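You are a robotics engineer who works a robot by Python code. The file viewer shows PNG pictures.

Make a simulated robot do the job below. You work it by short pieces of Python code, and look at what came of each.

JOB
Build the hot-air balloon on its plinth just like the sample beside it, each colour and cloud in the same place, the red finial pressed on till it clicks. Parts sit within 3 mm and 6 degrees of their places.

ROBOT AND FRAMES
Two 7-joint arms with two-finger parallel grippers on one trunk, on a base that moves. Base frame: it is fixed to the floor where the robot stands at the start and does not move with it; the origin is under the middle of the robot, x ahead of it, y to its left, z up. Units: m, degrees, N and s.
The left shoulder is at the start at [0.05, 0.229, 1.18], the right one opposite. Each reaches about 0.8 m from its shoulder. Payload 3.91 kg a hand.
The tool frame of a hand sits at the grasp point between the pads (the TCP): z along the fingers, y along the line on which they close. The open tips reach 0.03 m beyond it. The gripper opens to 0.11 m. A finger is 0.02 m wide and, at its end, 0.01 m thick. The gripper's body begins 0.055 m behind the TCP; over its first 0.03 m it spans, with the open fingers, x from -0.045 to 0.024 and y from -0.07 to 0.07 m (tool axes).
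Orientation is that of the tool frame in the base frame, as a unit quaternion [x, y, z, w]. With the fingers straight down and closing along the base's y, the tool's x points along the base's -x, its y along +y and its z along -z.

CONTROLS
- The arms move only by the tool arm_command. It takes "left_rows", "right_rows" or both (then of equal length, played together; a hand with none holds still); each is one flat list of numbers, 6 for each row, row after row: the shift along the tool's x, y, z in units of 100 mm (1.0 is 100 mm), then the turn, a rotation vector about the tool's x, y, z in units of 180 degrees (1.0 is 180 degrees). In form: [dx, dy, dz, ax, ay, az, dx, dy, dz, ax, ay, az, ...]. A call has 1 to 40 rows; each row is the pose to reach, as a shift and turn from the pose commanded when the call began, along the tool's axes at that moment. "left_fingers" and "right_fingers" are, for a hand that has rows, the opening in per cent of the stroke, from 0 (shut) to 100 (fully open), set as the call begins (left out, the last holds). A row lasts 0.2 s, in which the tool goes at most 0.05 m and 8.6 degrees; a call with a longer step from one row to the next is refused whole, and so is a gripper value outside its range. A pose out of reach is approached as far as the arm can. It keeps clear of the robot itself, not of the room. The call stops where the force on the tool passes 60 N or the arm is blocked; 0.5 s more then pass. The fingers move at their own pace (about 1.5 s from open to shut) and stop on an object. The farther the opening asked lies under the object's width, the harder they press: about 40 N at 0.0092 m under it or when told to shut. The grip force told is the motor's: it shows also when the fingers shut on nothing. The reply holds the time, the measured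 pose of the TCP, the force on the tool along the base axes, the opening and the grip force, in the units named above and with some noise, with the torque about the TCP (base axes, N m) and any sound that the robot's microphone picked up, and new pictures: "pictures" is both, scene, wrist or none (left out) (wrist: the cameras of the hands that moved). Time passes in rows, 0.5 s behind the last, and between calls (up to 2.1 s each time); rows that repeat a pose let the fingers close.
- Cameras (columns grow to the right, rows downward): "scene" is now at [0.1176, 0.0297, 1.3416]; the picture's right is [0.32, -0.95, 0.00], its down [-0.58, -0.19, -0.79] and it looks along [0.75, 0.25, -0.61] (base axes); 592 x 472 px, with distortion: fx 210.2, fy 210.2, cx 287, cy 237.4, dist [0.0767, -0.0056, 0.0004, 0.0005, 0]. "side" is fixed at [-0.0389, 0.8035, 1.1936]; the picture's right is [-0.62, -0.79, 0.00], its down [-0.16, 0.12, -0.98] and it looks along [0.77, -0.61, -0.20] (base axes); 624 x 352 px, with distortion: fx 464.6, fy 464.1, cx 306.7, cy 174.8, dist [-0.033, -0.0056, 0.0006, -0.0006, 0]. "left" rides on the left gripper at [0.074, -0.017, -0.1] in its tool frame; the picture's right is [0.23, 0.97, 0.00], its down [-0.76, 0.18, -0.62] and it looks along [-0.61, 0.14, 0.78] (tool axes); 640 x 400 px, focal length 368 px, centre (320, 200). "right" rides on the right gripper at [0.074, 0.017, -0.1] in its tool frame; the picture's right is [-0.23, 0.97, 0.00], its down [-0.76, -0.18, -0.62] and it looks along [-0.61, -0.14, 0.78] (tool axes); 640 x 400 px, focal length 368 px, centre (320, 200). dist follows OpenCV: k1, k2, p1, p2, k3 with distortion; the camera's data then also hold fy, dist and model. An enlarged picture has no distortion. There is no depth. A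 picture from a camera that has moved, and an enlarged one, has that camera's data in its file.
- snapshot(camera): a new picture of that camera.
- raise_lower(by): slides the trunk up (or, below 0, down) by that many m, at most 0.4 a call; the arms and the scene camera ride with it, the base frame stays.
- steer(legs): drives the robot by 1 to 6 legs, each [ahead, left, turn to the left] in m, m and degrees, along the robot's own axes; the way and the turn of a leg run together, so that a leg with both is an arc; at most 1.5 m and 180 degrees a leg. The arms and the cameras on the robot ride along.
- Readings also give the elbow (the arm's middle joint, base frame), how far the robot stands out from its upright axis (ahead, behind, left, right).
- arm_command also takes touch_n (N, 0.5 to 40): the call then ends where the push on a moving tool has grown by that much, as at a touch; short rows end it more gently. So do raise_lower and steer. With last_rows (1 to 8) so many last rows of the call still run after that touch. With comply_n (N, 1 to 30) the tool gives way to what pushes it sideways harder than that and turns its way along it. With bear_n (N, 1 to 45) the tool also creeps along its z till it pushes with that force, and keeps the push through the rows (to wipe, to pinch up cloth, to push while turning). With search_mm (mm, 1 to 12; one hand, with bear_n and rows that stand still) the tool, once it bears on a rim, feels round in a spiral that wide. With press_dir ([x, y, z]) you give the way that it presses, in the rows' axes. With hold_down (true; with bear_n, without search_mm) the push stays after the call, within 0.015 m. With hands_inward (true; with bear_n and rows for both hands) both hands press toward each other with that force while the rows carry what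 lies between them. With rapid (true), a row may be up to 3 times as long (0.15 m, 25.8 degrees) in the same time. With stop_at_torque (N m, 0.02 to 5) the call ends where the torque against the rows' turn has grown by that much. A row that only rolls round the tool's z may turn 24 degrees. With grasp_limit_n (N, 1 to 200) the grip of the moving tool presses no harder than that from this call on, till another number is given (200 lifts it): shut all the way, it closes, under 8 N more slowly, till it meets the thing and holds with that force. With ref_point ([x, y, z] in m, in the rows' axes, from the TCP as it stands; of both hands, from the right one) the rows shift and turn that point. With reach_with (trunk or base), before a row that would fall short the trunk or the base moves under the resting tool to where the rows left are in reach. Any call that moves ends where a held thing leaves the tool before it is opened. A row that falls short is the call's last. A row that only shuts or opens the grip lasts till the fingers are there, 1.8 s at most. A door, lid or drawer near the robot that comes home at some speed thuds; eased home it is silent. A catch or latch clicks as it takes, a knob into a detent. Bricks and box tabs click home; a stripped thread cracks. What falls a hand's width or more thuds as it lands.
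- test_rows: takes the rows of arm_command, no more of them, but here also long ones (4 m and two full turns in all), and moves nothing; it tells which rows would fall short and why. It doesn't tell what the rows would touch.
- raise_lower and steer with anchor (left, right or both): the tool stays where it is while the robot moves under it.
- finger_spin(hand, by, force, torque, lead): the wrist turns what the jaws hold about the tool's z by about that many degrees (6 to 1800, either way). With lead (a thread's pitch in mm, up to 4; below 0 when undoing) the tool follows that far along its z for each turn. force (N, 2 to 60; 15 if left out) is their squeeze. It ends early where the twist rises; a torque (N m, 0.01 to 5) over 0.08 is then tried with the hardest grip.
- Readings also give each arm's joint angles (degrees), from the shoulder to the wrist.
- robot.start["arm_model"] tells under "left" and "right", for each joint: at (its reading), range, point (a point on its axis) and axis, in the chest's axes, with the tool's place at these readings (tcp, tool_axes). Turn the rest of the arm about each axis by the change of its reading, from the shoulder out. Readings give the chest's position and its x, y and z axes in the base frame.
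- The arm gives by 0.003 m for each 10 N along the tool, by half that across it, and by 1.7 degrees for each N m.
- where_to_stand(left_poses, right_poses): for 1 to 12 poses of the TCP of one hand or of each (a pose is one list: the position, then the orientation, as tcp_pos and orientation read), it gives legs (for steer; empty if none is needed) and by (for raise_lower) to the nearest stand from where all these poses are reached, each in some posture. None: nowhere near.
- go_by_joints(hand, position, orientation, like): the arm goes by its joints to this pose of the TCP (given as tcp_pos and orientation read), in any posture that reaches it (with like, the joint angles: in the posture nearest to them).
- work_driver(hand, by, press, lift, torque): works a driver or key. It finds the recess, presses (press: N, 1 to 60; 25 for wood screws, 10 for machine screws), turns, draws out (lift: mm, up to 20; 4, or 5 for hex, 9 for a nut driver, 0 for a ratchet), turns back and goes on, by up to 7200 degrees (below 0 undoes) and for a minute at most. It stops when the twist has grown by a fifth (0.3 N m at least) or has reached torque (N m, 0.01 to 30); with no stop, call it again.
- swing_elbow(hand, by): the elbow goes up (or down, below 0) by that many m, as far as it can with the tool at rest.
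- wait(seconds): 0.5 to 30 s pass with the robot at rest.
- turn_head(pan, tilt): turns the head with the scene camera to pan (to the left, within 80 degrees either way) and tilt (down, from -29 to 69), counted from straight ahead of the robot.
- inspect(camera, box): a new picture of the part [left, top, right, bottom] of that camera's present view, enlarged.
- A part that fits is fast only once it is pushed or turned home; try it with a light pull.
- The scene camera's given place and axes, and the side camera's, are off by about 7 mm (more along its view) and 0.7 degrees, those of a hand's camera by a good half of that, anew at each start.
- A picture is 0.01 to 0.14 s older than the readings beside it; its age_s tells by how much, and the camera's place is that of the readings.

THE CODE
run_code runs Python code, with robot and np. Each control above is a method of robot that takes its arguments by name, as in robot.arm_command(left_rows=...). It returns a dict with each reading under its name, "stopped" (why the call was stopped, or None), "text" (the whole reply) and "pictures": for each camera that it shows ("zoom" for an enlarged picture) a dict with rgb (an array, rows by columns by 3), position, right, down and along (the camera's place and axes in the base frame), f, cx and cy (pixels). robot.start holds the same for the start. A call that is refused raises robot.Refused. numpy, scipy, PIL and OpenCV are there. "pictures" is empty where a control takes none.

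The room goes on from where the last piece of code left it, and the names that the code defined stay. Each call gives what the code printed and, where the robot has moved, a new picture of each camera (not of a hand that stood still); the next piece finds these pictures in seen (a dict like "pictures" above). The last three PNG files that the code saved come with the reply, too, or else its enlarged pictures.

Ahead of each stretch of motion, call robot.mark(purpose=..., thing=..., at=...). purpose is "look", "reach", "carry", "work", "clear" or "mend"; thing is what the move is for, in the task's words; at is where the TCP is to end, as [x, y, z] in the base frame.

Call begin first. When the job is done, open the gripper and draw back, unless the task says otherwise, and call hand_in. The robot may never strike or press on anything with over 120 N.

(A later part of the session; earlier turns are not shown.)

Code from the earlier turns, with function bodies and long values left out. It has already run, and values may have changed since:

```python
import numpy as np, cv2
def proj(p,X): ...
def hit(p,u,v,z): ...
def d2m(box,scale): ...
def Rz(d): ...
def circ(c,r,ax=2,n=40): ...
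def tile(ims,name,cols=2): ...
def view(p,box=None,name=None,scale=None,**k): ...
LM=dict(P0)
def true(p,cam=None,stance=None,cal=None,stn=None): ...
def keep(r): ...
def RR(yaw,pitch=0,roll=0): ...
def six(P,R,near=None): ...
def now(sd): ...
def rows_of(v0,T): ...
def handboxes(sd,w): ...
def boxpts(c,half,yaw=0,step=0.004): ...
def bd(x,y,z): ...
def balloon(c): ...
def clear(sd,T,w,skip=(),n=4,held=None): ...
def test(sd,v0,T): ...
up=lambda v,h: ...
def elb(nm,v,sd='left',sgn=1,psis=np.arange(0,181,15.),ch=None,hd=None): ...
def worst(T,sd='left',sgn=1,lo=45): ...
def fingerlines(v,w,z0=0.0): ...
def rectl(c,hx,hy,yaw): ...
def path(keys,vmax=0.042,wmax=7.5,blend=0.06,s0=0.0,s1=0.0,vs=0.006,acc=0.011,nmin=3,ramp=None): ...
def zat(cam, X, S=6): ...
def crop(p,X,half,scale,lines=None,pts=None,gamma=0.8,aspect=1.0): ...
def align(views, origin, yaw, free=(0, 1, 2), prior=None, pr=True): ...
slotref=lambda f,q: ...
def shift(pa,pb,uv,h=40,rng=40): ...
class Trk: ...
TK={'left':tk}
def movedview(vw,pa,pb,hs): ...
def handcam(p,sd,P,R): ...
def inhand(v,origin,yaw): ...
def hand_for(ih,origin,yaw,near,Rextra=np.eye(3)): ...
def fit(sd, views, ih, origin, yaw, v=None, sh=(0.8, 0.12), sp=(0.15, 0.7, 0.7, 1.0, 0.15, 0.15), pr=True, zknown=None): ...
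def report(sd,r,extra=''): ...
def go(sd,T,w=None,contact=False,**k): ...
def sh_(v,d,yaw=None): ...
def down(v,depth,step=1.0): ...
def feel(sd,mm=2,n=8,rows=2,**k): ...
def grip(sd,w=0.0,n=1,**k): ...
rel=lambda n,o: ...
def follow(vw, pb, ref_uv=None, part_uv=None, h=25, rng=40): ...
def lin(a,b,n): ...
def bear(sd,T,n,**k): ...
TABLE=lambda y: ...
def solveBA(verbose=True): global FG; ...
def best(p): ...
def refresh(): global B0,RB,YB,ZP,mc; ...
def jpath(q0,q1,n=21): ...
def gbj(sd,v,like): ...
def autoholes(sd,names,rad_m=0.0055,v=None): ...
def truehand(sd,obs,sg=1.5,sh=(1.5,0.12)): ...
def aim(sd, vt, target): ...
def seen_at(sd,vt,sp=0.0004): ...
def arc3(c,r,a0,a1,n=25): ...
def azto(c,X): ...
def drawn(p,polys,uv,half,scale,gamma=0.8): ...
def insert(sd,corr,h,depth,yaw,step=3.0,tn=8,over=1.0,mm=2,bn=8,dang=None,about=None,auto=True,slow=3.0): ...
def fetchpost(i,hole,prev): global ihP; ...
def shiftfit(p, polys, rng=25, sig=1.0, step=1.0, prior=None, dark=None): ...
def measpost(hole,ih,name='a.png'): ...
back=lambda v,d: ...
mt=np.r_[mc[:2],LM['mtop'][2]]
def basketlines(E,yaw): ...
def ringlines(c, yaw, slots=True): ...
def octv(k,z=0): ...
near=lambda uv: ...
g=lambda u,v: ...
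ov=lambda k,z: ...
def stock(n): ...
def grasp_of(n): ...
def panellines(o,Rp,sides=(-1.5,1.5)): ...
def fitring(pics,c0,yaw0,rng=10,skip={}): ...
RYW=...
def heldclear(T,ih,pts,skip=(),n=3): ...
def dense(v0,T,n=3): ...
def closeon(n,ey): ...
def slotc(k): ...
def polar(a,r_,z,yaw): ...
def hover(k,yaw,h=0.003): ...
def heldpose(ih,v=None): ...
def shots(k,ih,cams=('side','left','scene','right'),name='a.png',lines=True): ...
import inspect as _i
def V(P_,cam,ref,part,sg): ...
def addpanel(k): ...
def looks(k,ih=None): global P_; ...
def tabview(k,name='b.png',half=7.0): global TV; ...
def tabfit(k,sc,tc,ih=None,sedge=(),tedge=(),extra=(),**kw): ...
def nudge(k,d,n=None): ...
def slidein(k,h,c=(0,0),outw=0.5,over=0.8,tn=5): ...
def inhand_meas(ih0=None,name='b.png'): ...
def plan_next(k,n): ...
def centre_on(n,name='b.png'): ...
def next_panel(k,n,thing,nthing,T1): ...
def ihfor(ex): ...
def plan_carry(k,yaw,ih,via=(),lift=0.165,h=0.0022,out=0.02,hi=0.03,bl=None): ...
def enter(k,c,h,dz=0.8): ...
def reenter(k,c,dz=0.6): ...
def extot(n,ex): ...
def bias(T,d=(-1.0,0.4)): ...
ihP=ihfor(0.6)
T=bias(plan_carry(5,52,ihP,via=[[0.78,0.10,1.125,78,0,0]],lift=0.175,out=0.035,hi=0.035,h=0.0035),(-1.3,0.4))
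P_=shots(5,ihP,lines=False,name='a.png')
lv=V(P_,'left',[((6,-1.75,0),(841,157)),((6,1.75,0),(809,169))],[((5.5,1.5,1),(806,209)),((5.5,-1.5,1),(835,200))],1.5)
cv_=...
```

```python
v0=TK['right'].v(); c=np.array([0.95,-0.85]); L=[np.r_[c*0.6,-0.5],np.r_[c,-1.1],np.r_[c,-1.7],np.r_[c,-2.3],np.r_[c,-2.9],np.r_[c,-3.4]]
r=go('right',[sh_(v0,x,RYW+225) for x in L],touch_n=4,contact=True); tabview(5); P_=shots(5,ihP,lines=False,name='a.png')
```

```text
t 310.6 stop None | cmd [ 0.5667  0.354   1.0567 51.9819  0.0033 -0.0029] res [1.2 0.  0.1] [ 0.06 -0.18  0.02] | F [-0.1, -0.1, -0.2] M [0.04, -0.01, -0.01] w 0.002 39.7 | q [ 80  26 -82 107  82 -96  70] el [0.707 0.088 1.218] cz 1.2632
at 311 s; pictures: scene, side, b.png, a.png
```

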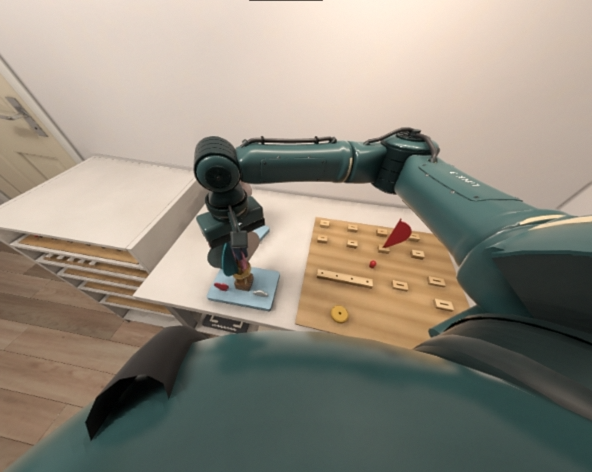

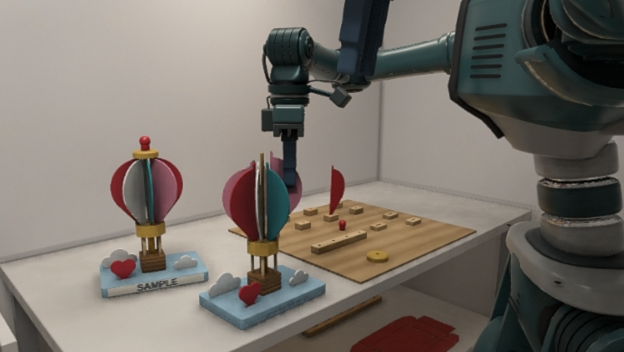

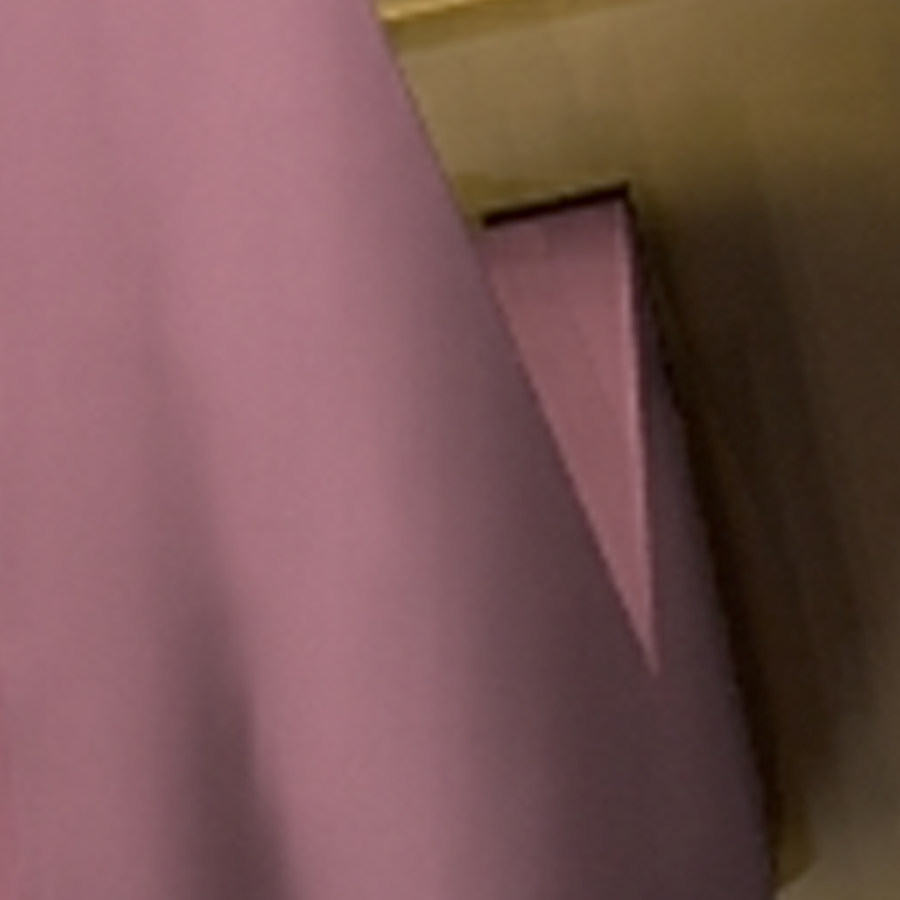

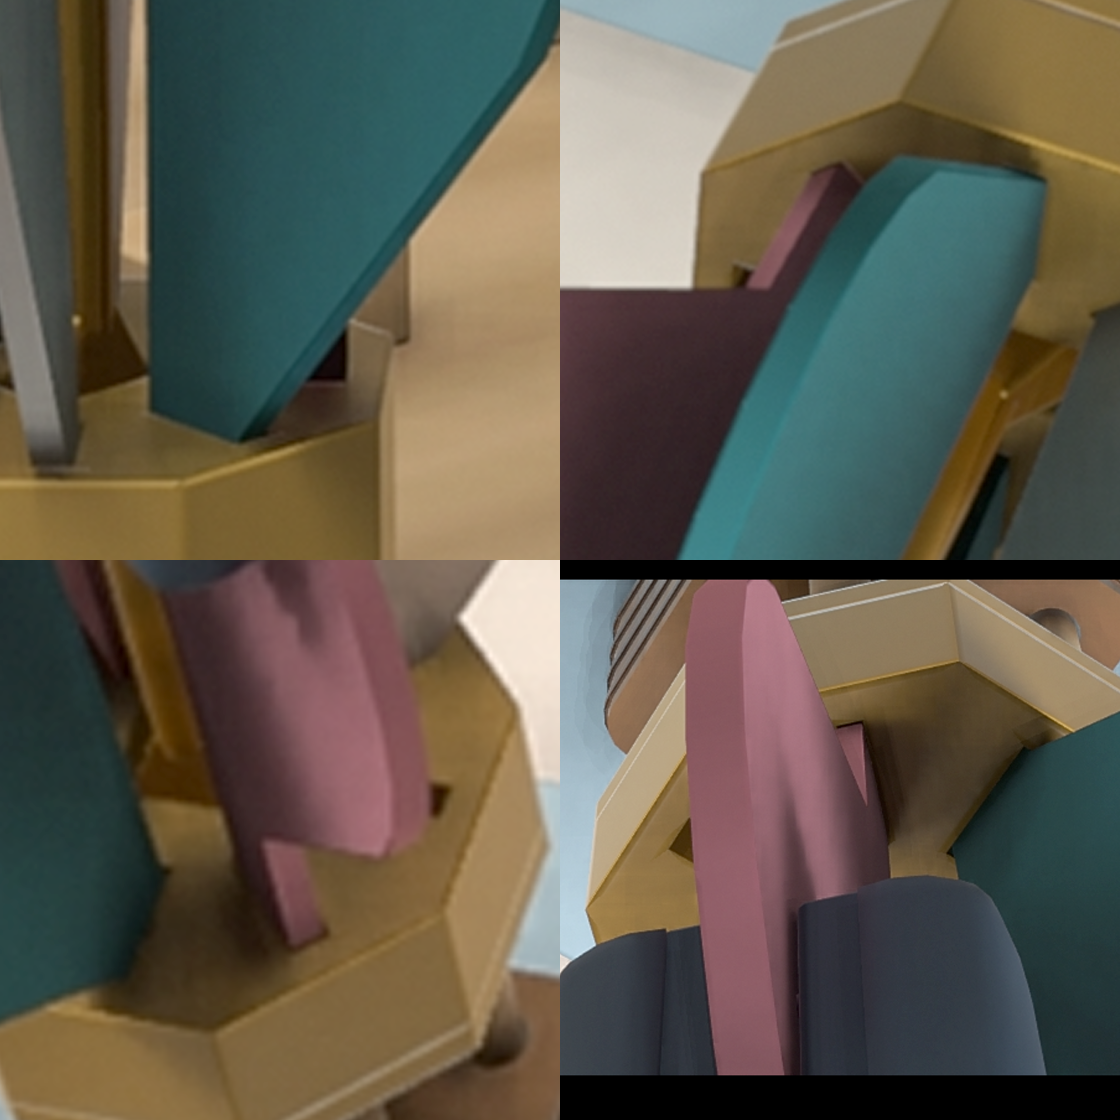

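```python
r=slidein(5,-1.0,(-0.15,0.1),outw=0.5,over=0.8); P_=shots(5,ihP,lines=False,name='a.png'); T1=plan_next(5,'gF3')
```

```text
t 312.4 stop None | cmd [ 0.5665  0.3537  1.0389 51.9817  0.0059 -0.0025] res [ 0.4 -0.6  1.6] [ 0.17 -0.12 -0.02] | F [-0.9, 0.4, 1.8] M [0.08, -0.08, 0.03] w 0.002 40.0 | q [ 78  26 -83 106  80 -94  69] el [0.703 0.087 1.21 ] cz 1.2633
went 17.7 of 17.0
22 ['pan5-finger 3', 'gF3-tip 5', 'pan4-finger 6', 'mast-rail 26', 'pan3-tip 34', 'pan7-tip 34']
every row is in reach
at 312 s; pictures: scene, right, side, a.png
```

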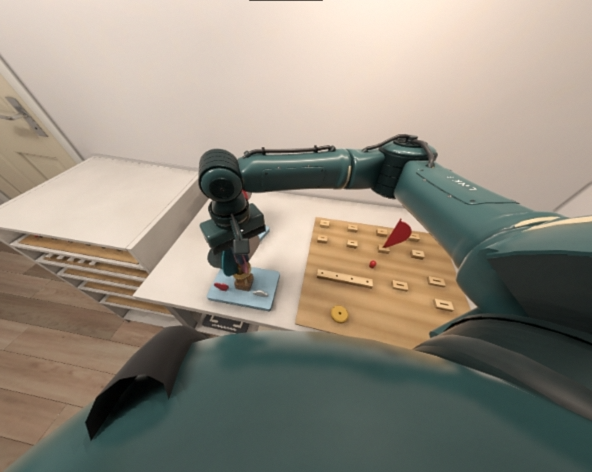

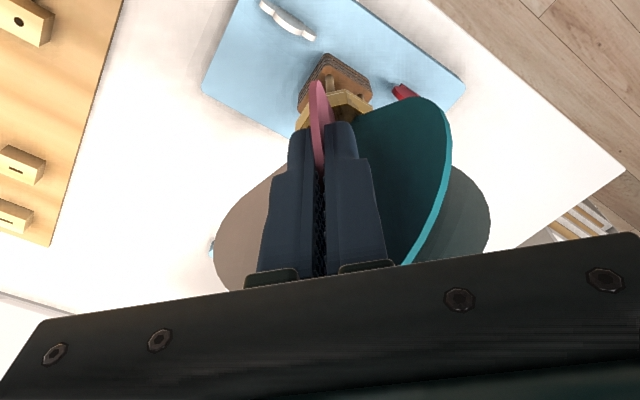

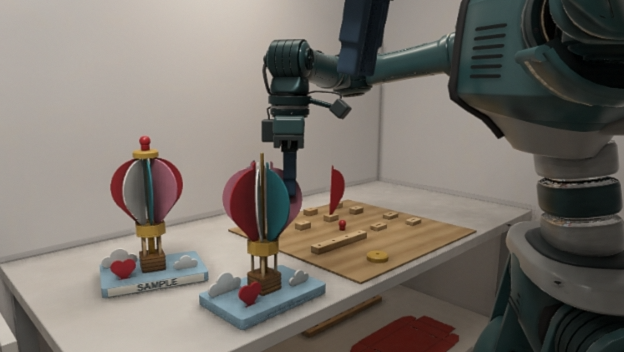

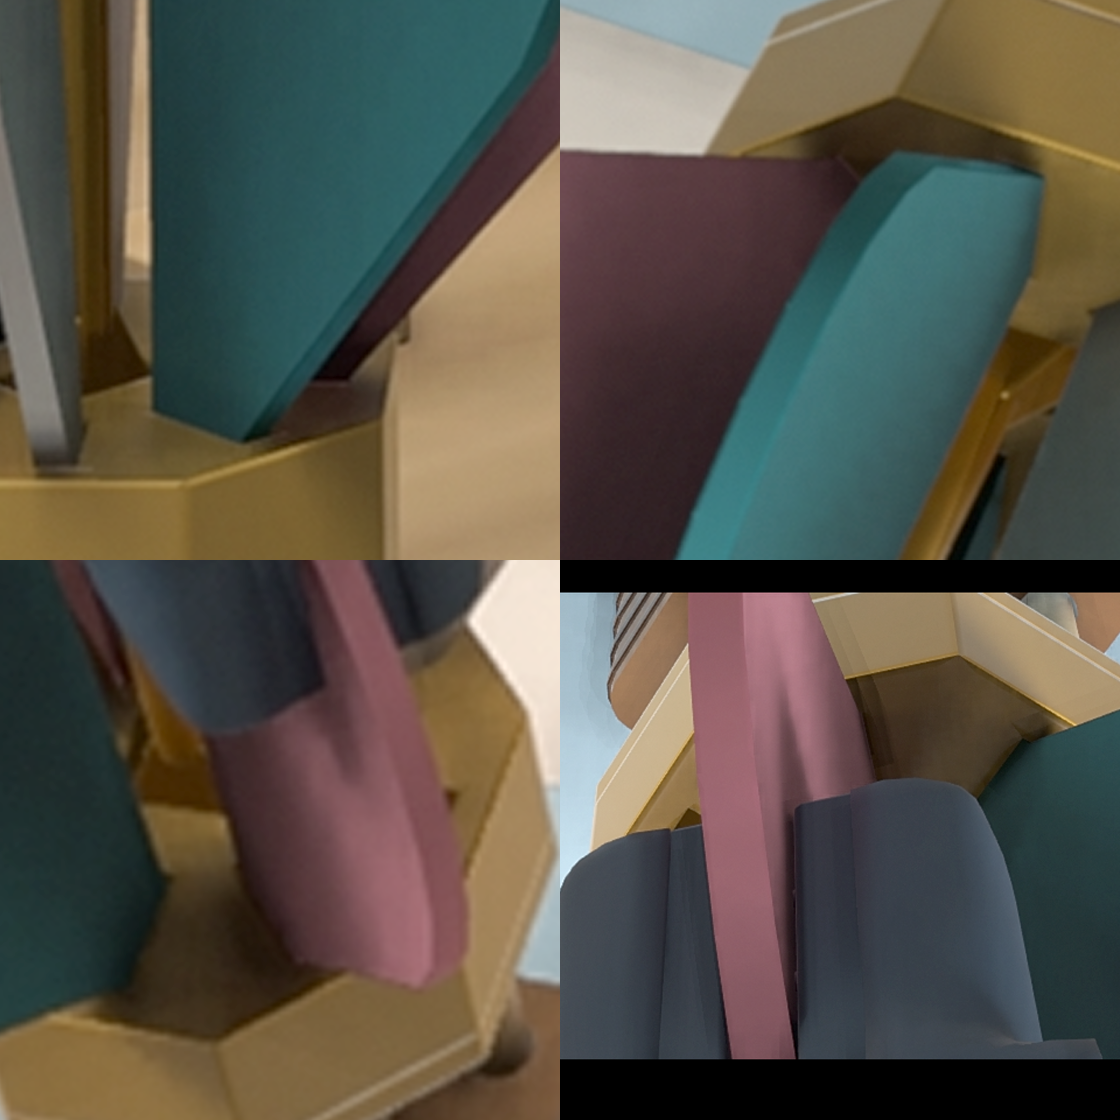

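```python
ey,ex=next_panel(5,'gF3','second pink panel','second red panel',T1); print(ey,ex,extot('gF3',ex))
```

```text
t 313.2 stop None | cmd [ 0.5665  0.3537  1.0389 51.9817  0.0059 -0.0025]  | F [0.4, -0.2, 0.0] M [0.01, -0.01, 0.0] w 0.0123 0.1 | q [ 78  26 -83 107  80 -94  69] el [0.705 0.087 1.209] cz 1.2632
t 318.0 stop None | cmd [ 0.8728 -0.0393  0.9514 95.2515  1.9997 -0.0013] res [-0.2 -0.4  0.4] [-0.   -0.09 -0.21] | F [0.1, -0.1, -0.3] M [-0.02, -0.01, -0.04] w 0.0123 0.0 | q [ 62  86 -82  85  91 -68 -54] el [ 0.649 -0.217  1.249] cz 1.2635
panel off: across 0.77, along -0.10 mm, q 1.14
0.751988204589517 -0.0955382564526469 -0.11874065090167273
at 318 s; pictures: scene, right, side, c.png, b.png
```

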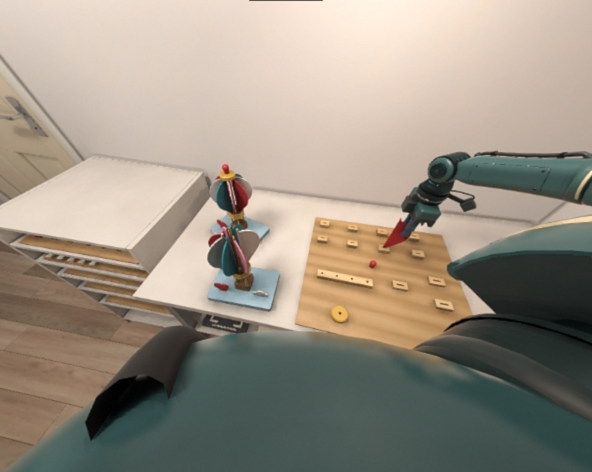

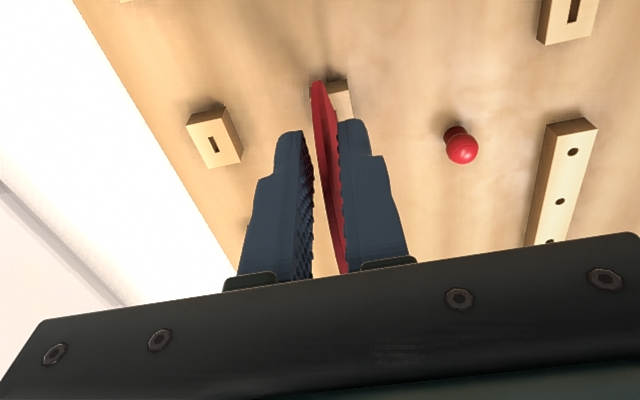

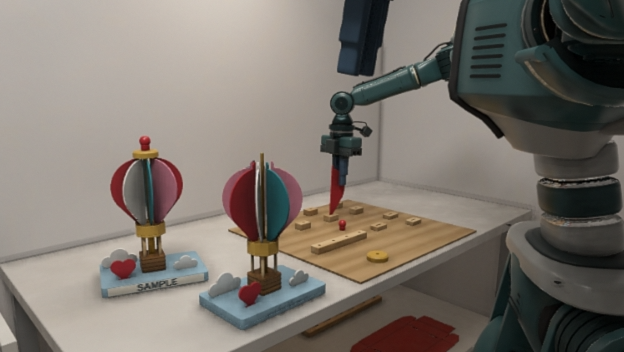

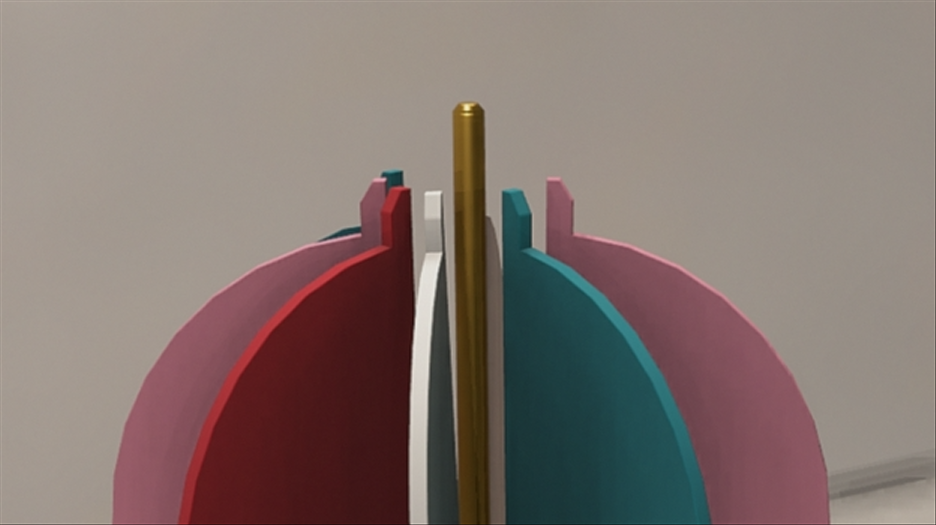

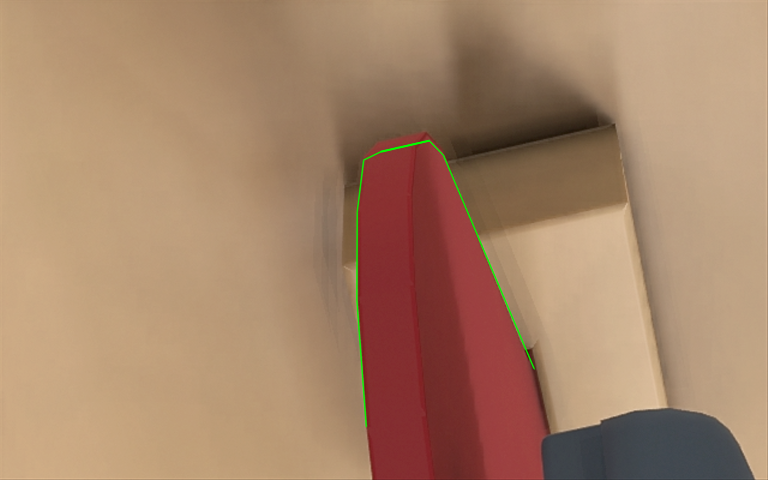

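```python
vF=TK['right'].v(); pFin=zat('right',LM['fin']); cFin=handcam(pFin,'right',vF[:3],RR(*vF[3:])); print(proj(cFin,LM['fin']))
_=view(pFin,name='c.png',scale=1.5,grid=0)
def pinshots(name='a.png',cams=('left','scene','side'),half=32,z=1.06,lines=True):
    X=np.r_[mt[:2],z]; ims=[]; Q={}
    for cam in cams:
        p=zat(cam,X,6 if cam!='left' else 4); c=true(p); ppm=p['f']/((X-c['position'])@c['along'])*1e-3; hf=int(half*ppm); u=proj(c,X)[0]; box=[int(u[0]-hf),int(u[1]-hf),int(u[0]+hf),int(u[1]+hf)]; scl=660/(2*hf)
        L=[proj(c,np.array([[x,y,151.] for x,y in [(-5.5,-1.5),(-3.2,-1.5),(-3.2,1.5),(-5.5,1.5),(-5.5,-1.5)]])*1e-3@Rz(RYW+45*k).T+slotc(k)-[0,0,0.018]) for k in range(8)] if lines else None
        ims.append(view(p,box,scale=scl,lines=L,gamma=0.8,grid=0)); Q[cam]=(p,c,d2m(box,scl))
    tile(ims,name,len(cams)); return Q
Q=pinshots()
```

```text
[[318.5952 202.6361]]
at 318 s; pictures: c.png, a.png
```

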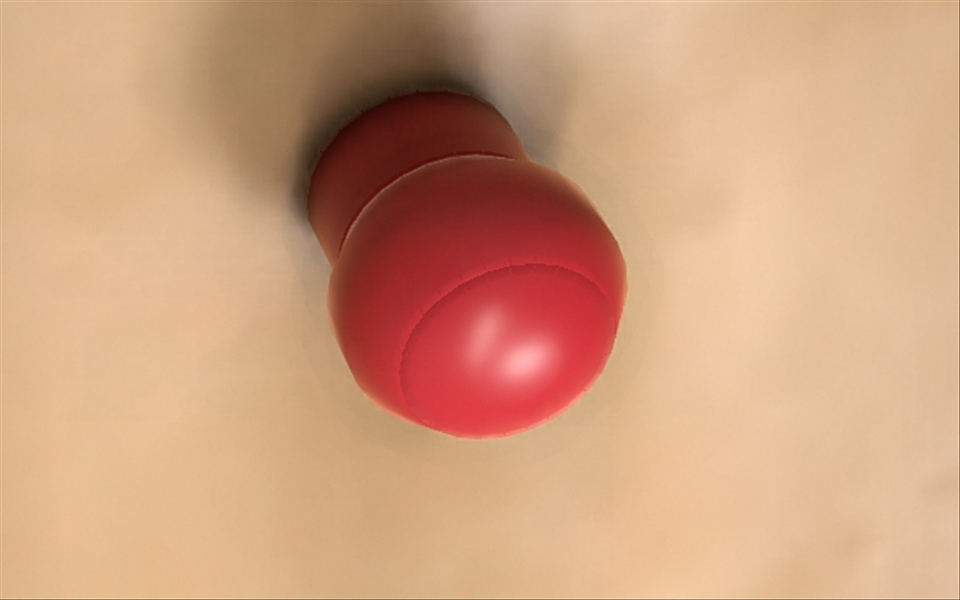

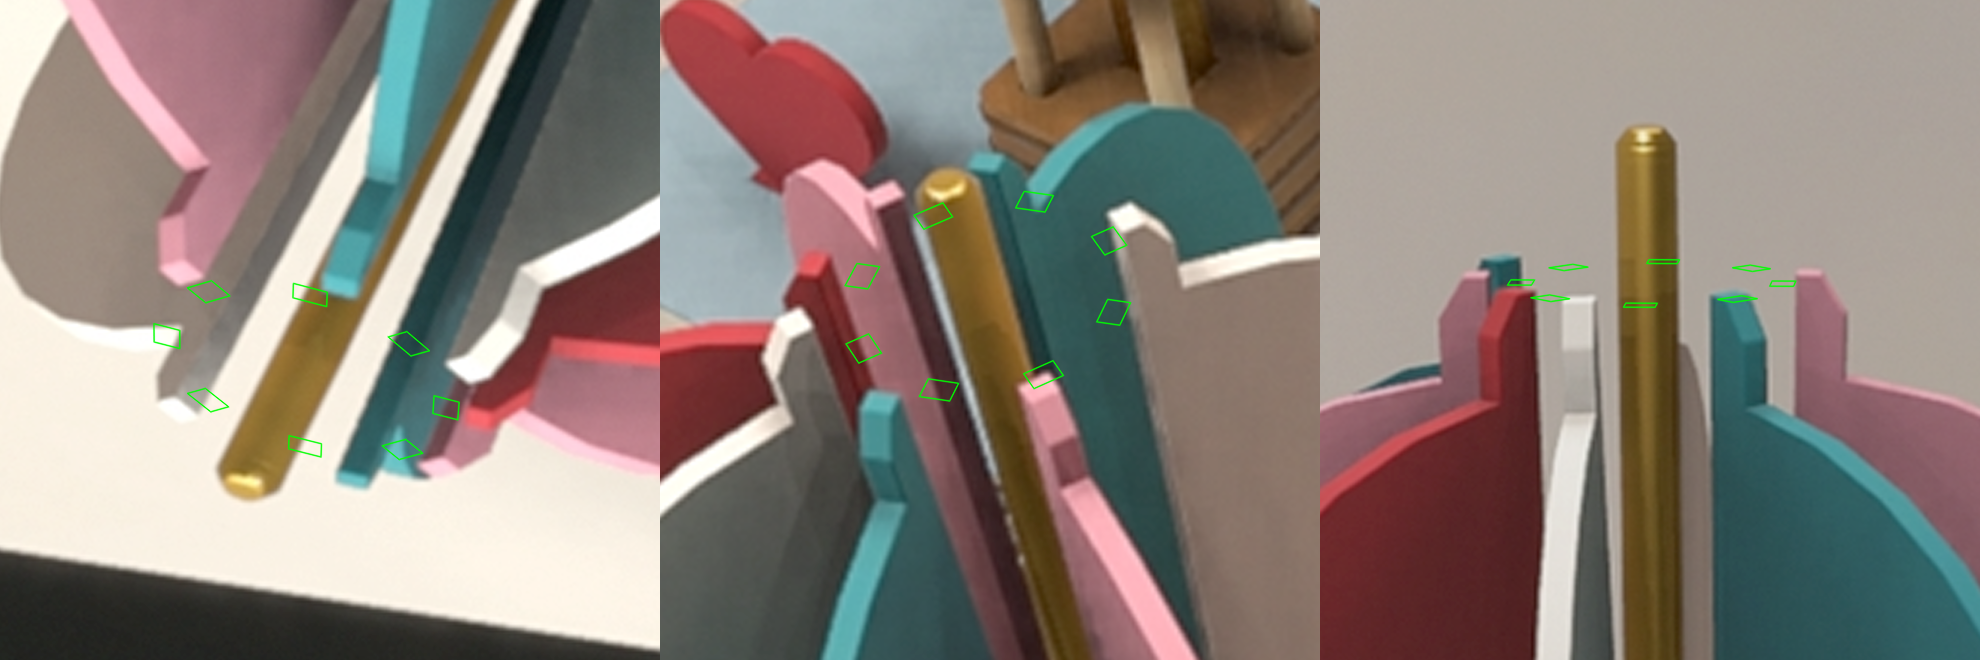

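```python
def pinpos(Q,cam,ox,mast,pins,zp=1.0646):
    p,c,f=Q[cam]; g=lambda uv:np.array(f(uv[0]-ox,uv[1])); off=g(mast)-proj(c,mt)[0]; out={}
    for k,uv in pins.items():
        X=np.ravel(hit(c,*(g(uv)-off),zp)) if len(_i.signature(hit).parameters)>3 else np.ravel(hit(c,g(uv)-off,zp)); d=(X-mt)@Rz(RYW+45*k)*1e3; out[k]=d[:2].round(1)
    return out
print(mt)
print(pinpos(Q,'left',0,(248,484),{0:(355,480),1:(440,467),2:(485,415),3:(470,372),4:(342,287),5:(181,272),7:(178,411)}))
print(pinpos(Q,'scene',660,(947,185),{0:(988,160),1:(886,192),2:(814,260),3:(793,320),4:(880,398),5:(1038,383),7:(1127,212)}))
```

```text
[0.596  0.3891 1.0791]
{0: array([17.9,  4.8]), 1: array([17.3,  0.5]), 2: array([16.3, -1. ]), 3: array([14.2, -6.5]), 4: array([13.8, -2.8]), 5: array([14.8,  1.4]), 7: array([17.9,  1.4])}
{0: array([17.2,  5.5]), 1: array([17.5,  1.8]), 2: array([17. , -1.1]), 3: array([16. , -6.5]), 4: array([14.7, -4. ]), 5: array([14.1, -0.2]), 7: array([16.5,  1.8])}
at 318 s; pictures: none, as the robot has not moved
```

```python
r=closeon('gF3',ey); ihP=ihfor(0.3)
T=bias(plan_carry(6,97,ihP,via=[],lift=0.13,out=0.055,hi=0.03,h=0.0035),(-1.8,0.3))
```

```text
t 319.0 stop None | cmd [ 0.8722 -0.0394  0.9514 95.2494  1.9992 -0.0012] res [ 0.  -0.4  0.4] [-0.02  0.02 -0.2 ] | F [-0.4, 0.1, 0.6] M [-0.02, 0.02, 0.02] w 0.0021 40.0 | q [ 62  86 -82  85  91 -68 -54] el [ 0.649 -0.217  1.249] cz 1.2635
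21 ['pan5-tip 14', 'pan7-tip 14', 'mast-tip 31', 'pan0-finger 33', 'pan4-tip 33'] 
 early ['hgF3 13', 'board 32', 'hgB3 68', 'pan7 68', 'fin 71', 'hgF4 80'] 
 late ['ringP 5', 'pan5 6', 'pan7 6', 'mast 8', 'pan4 14', 'pan0 14']
every row is in reach
at 319 s; pictures: scene, right, side
```

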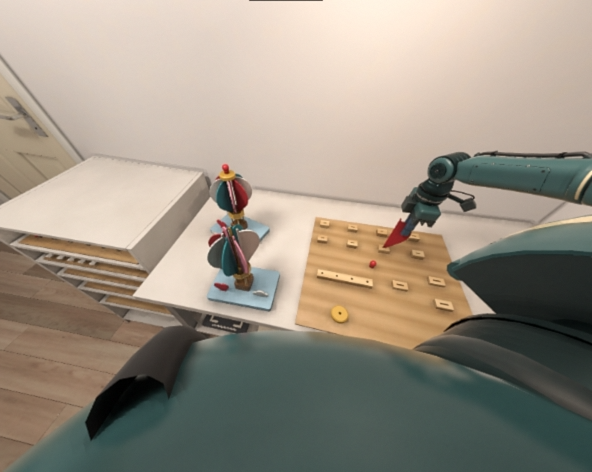

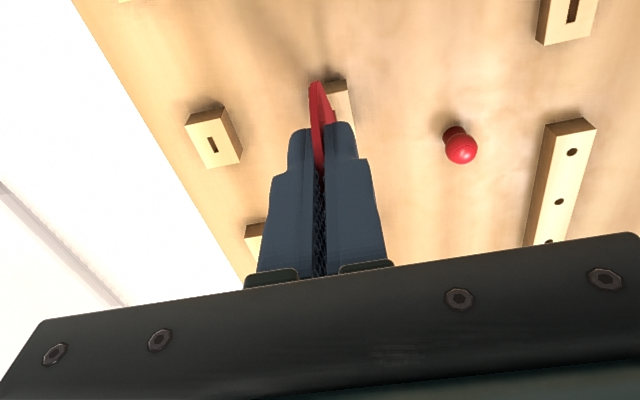

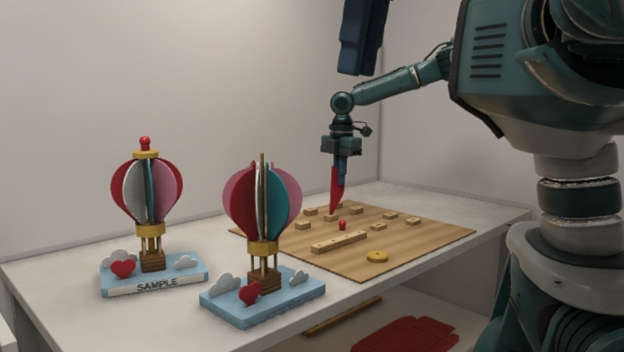

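```python
robot.mark(purpose='carry',thing='second red panel',at=[float(x) for x in T[-1][:3]-[0,0,0.0205]])
r=go('right',T); tabview(6); P_=shots(6,ihP,lines=False,name='a.png')
```

```text
t 323.5 stop None | cmd [ 0.6     0.3446  1.0601 96.9821  0.0002 -0.0006] res [ 0.3  1.  -0.1] [ 0.06 -0.04 -0.02] | F [0.6, 0.4, 0.4] M [-0.02, -0.03, -0.02] w 0.0021 40.0 | q [ 82  30 -83 105  84 -95  19] el [0.71  0.067 1.227] cz 1.2636
at 324 s; pictures: scene, right, side, b.png, a.png
```

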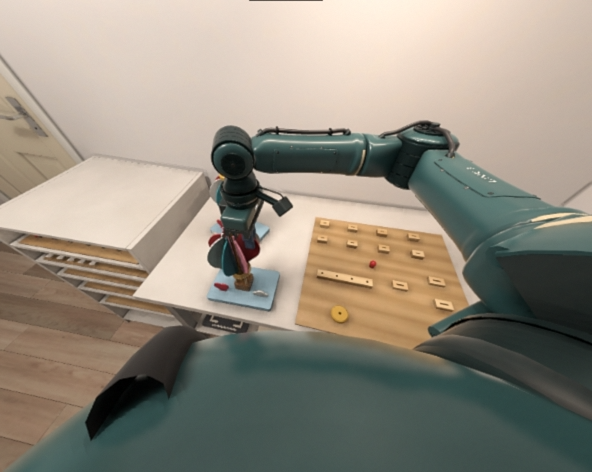

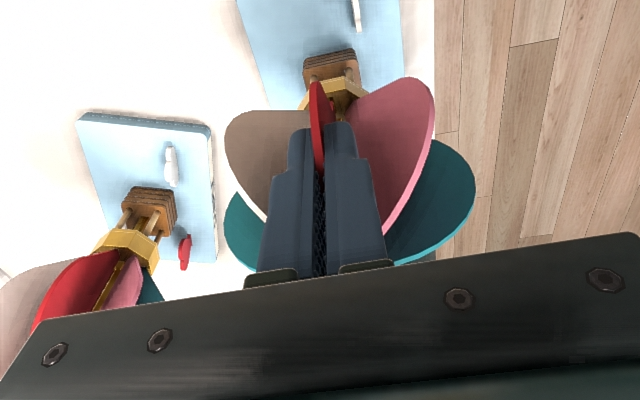

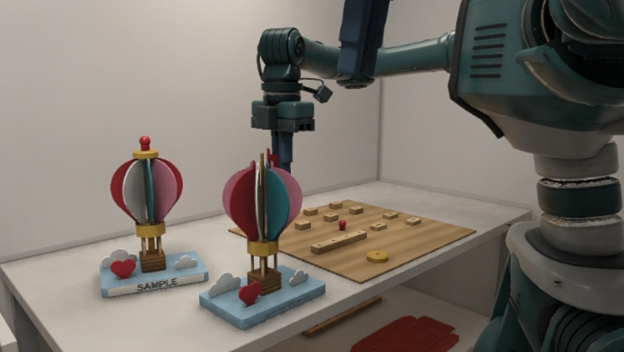

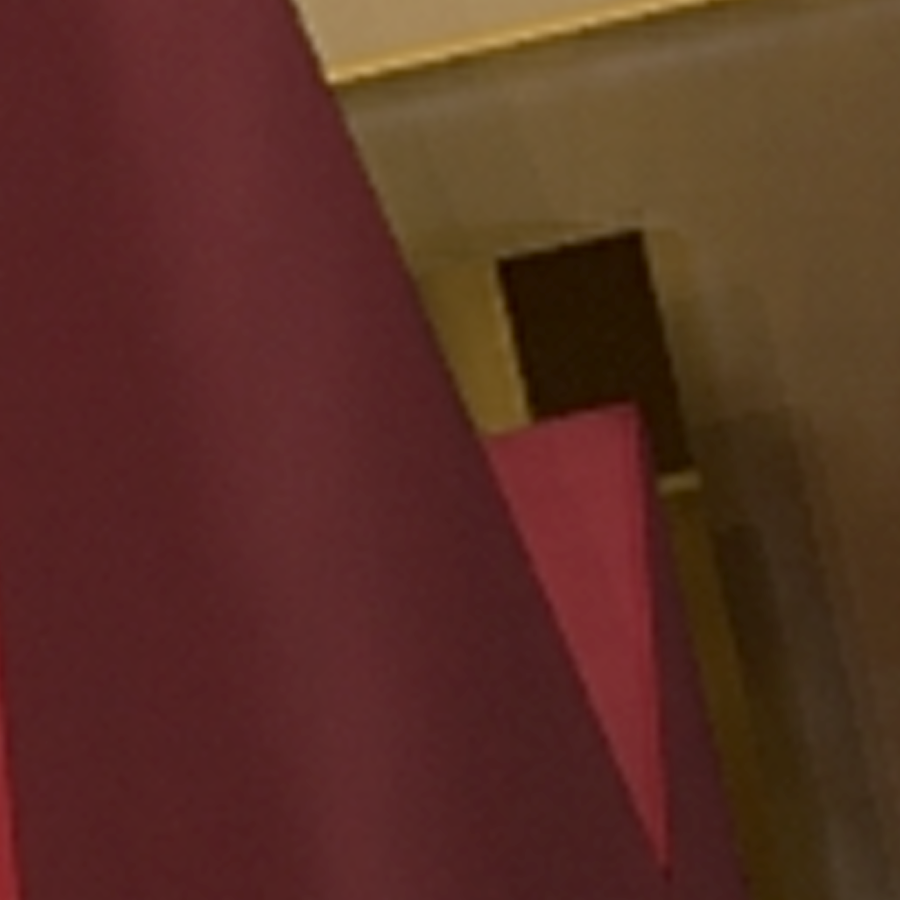

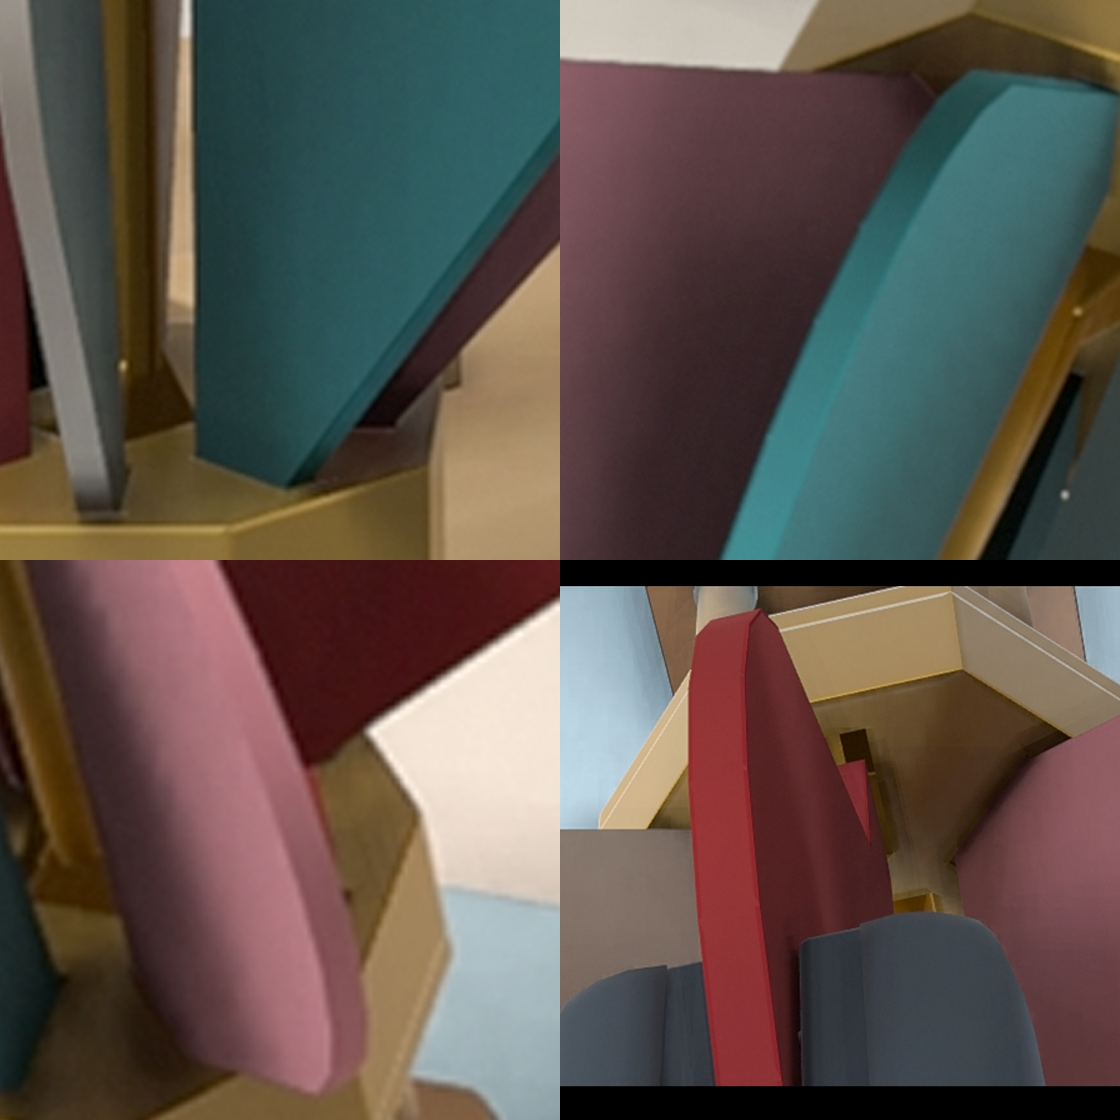

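```python
o,Rp=heldpose(ihP); X=np.r_[mt[:2],1.075]; p=zat('side',X); c=true(p); u=proj(c,X)[0]; box=[int(u[0]-90),int(u[1]-70),int(u[0]+90),int(u[1]+70)]
L=[proj(c,l[0:6]) for l in panellines(o,Rp)]+[proj(c,circ(mt,0.002))] if False else [proj(c,l[0:6]) for l in panellines(o,Rp)]
_=view(p,box,'a.png',scale=6,lines=L,grid=0); print((proj(c,mt)[0]-box[:2])*6, (proj(c,mt+[0,0,0.001])[0]-proj(c,mt)[0])*6, (o-slotc(6))*1e3)
```

```text
[543.1142 331.7457] [ -0.2823 -21.4709] [-1.7936  0.3329  3.4715]
at 324 s; pictures: a.png
```

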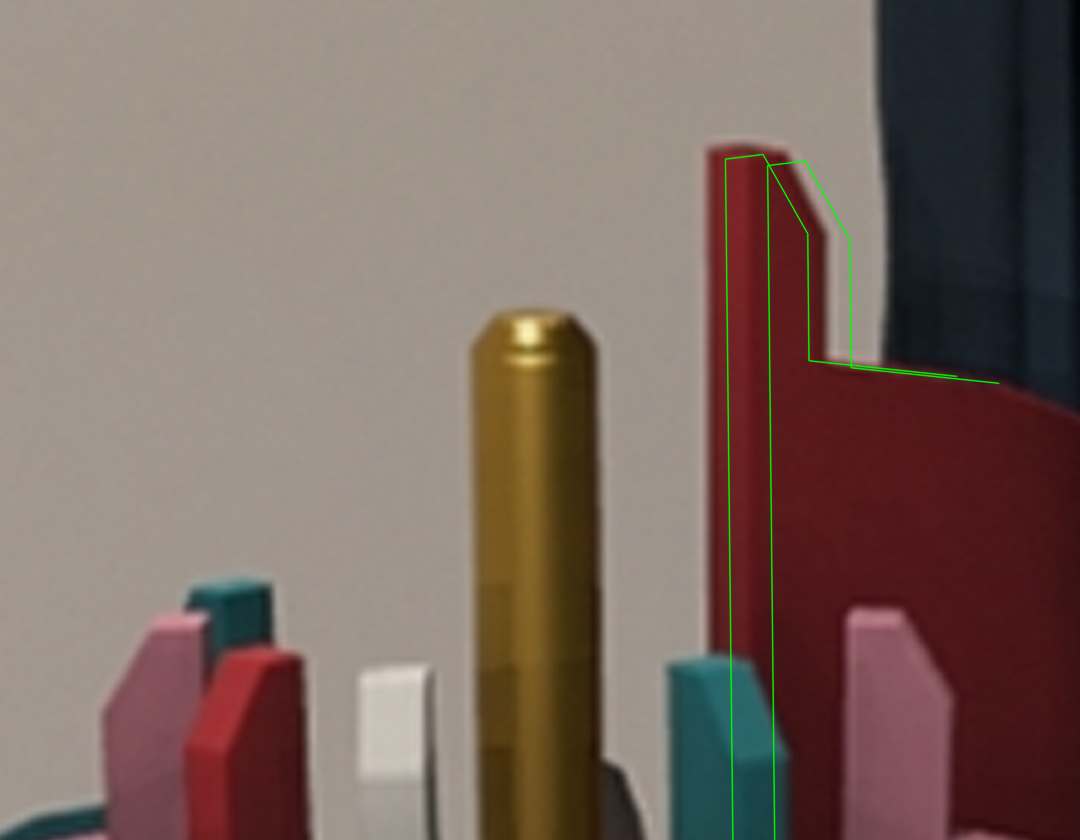

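```python
d,ih2,vt=tabfit(6,(642,229),(636,403),ih=ihP,sedge=[(696,470)],tedge=[(750,895)],sp=(0.5,0.3,0.5,0.3,0.5,0.5),sh=(1.5,0.12),zknown=2.5)
```

```text
offset [-0.71  0.16  2.5   0.03 -0.    0.17] +- [0.12 0.08 0.05 0.32 0.51 0.43] | rms 0.34 max 1.2 hand [ 1.82  0.47 -0.82  0.   -0.03 -0.01] part [ 0.09 -0.02 -0.16  0.   -0.01  0.18]
at 324 s; pictures: none, as the robot has not moved
```

```python
v0=TK['right'].v(); c=np.array([0.35,-0.27]); L=[np.r_[c*0.6,-0.5],np.r_[c,-1.1],np.r_[c,-1.7],np.r_[c,-2.3],np.r_[c,-2.9],np.r_[c,-3.4]]
r=go('right',[sh_(v0,x,RYW+270) for x in L],touch_n=4,contact=True); tabview(6)
```

```text
t 324.9 stop None | cmd [ 0.5997  0.3442  1.0567 96.9817  0.0014 -0.0017] res [ 0.  -0.1  1.3] [ 0.1  -0.09 -0.03] | F [0.4, -0.2, -0.3] M [-0.01, -0.02, 0.03] w 0.0021 39.7 | q [ 81  30 -83 105  83 -94  19] el [0.711 0.066 1.227] cz 1.2636
at 325 s; pictures: scene, side, b.png
```

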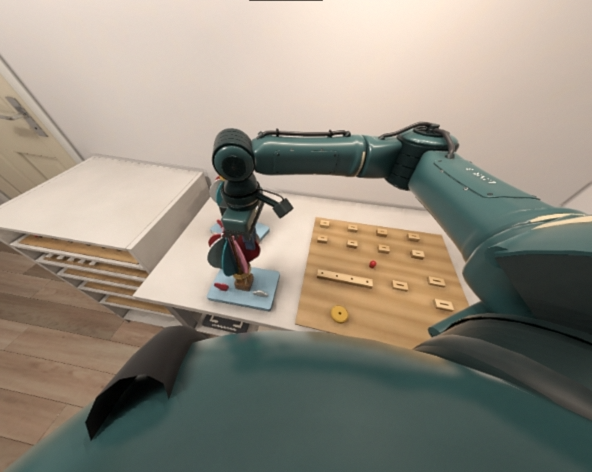

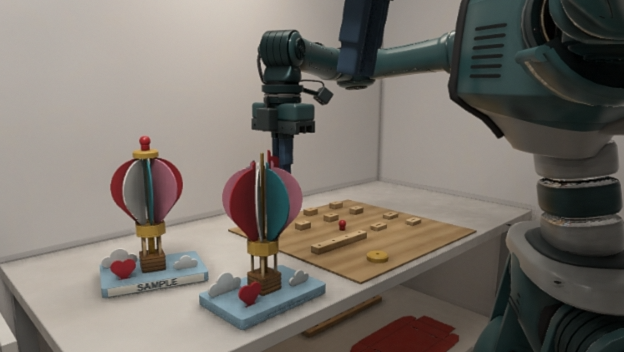

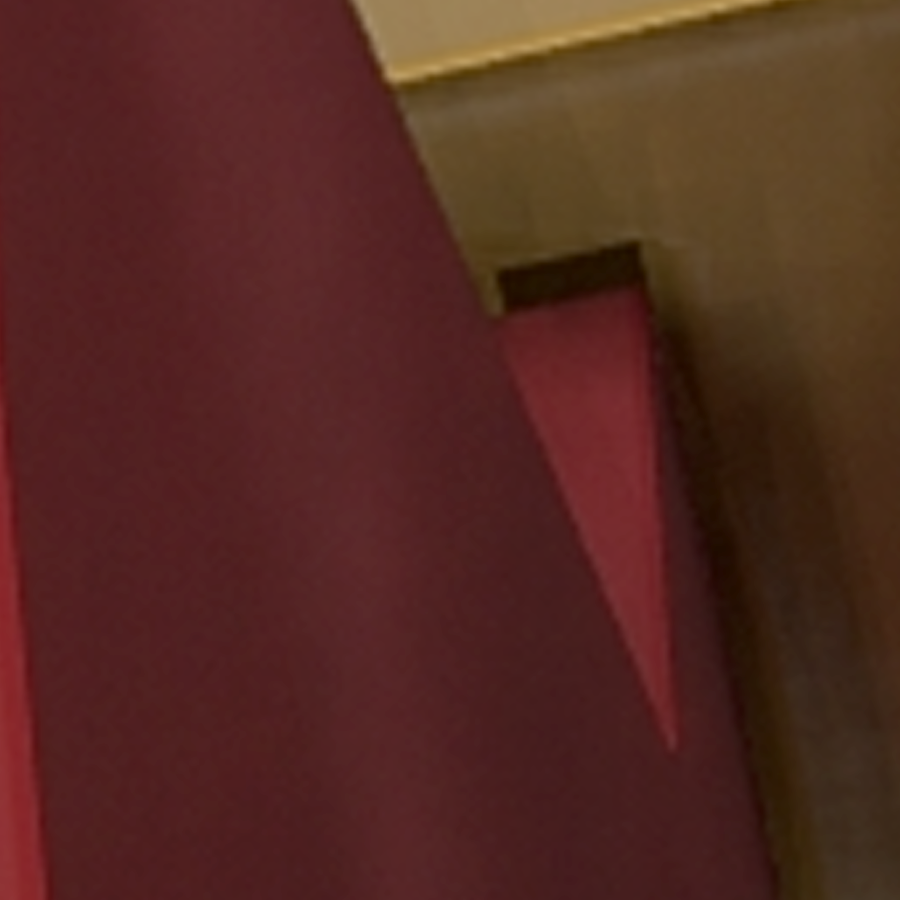

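```python
p=zat('side',X); _=view(p,box,'a.png',scale=6,grid=0)
```

```text
at 325 s; pictures: a.png
```

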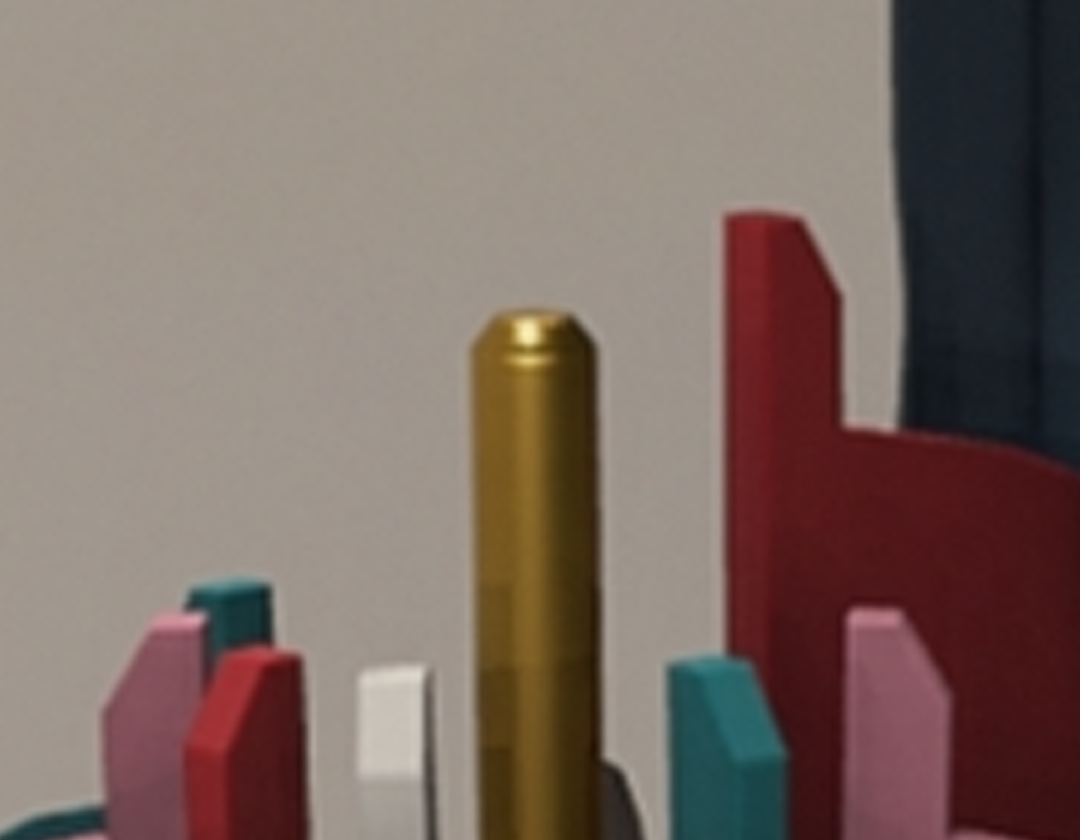

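```python
r=slidein(6,-0.65,(0.0,0.15),outw=0.7,over=0.7); p=zat('side',X); _=view(p,box,'a.png',scale=6,grid=0)
print(LM['cap'],LM['fin'])
pc=zat('scene',LM['cap']); ps=zat('side',LM['cap']); a_,_=crop(pc,LM['cap'],60,6); b_,_=crop(ps,LM['cap'],90,4); tile([a_,b_],'b.png',2)
```

```text
t 327.0 stop None | cmd [ 0.6     0.3436  1.0387 96.9819  0.0038 -0.002 ] res [0.1 0.5 1.1] [ 0.22 -0.    0.02] | F [0.4, -0.3, 2.0] M [0.03, 0.04, 0.02] w 0.0021 40.7 | q [ 80  31 -84 105  81 -93  19] el [0.712 0.064 1.218] cz 1.2636
went 18.0 of 17.4
[0.5942 0.1034 0.8381] [0.7882 0.0258 0.8431]
at 327 s; pictures: scene, right, side, a.png, b.png
```

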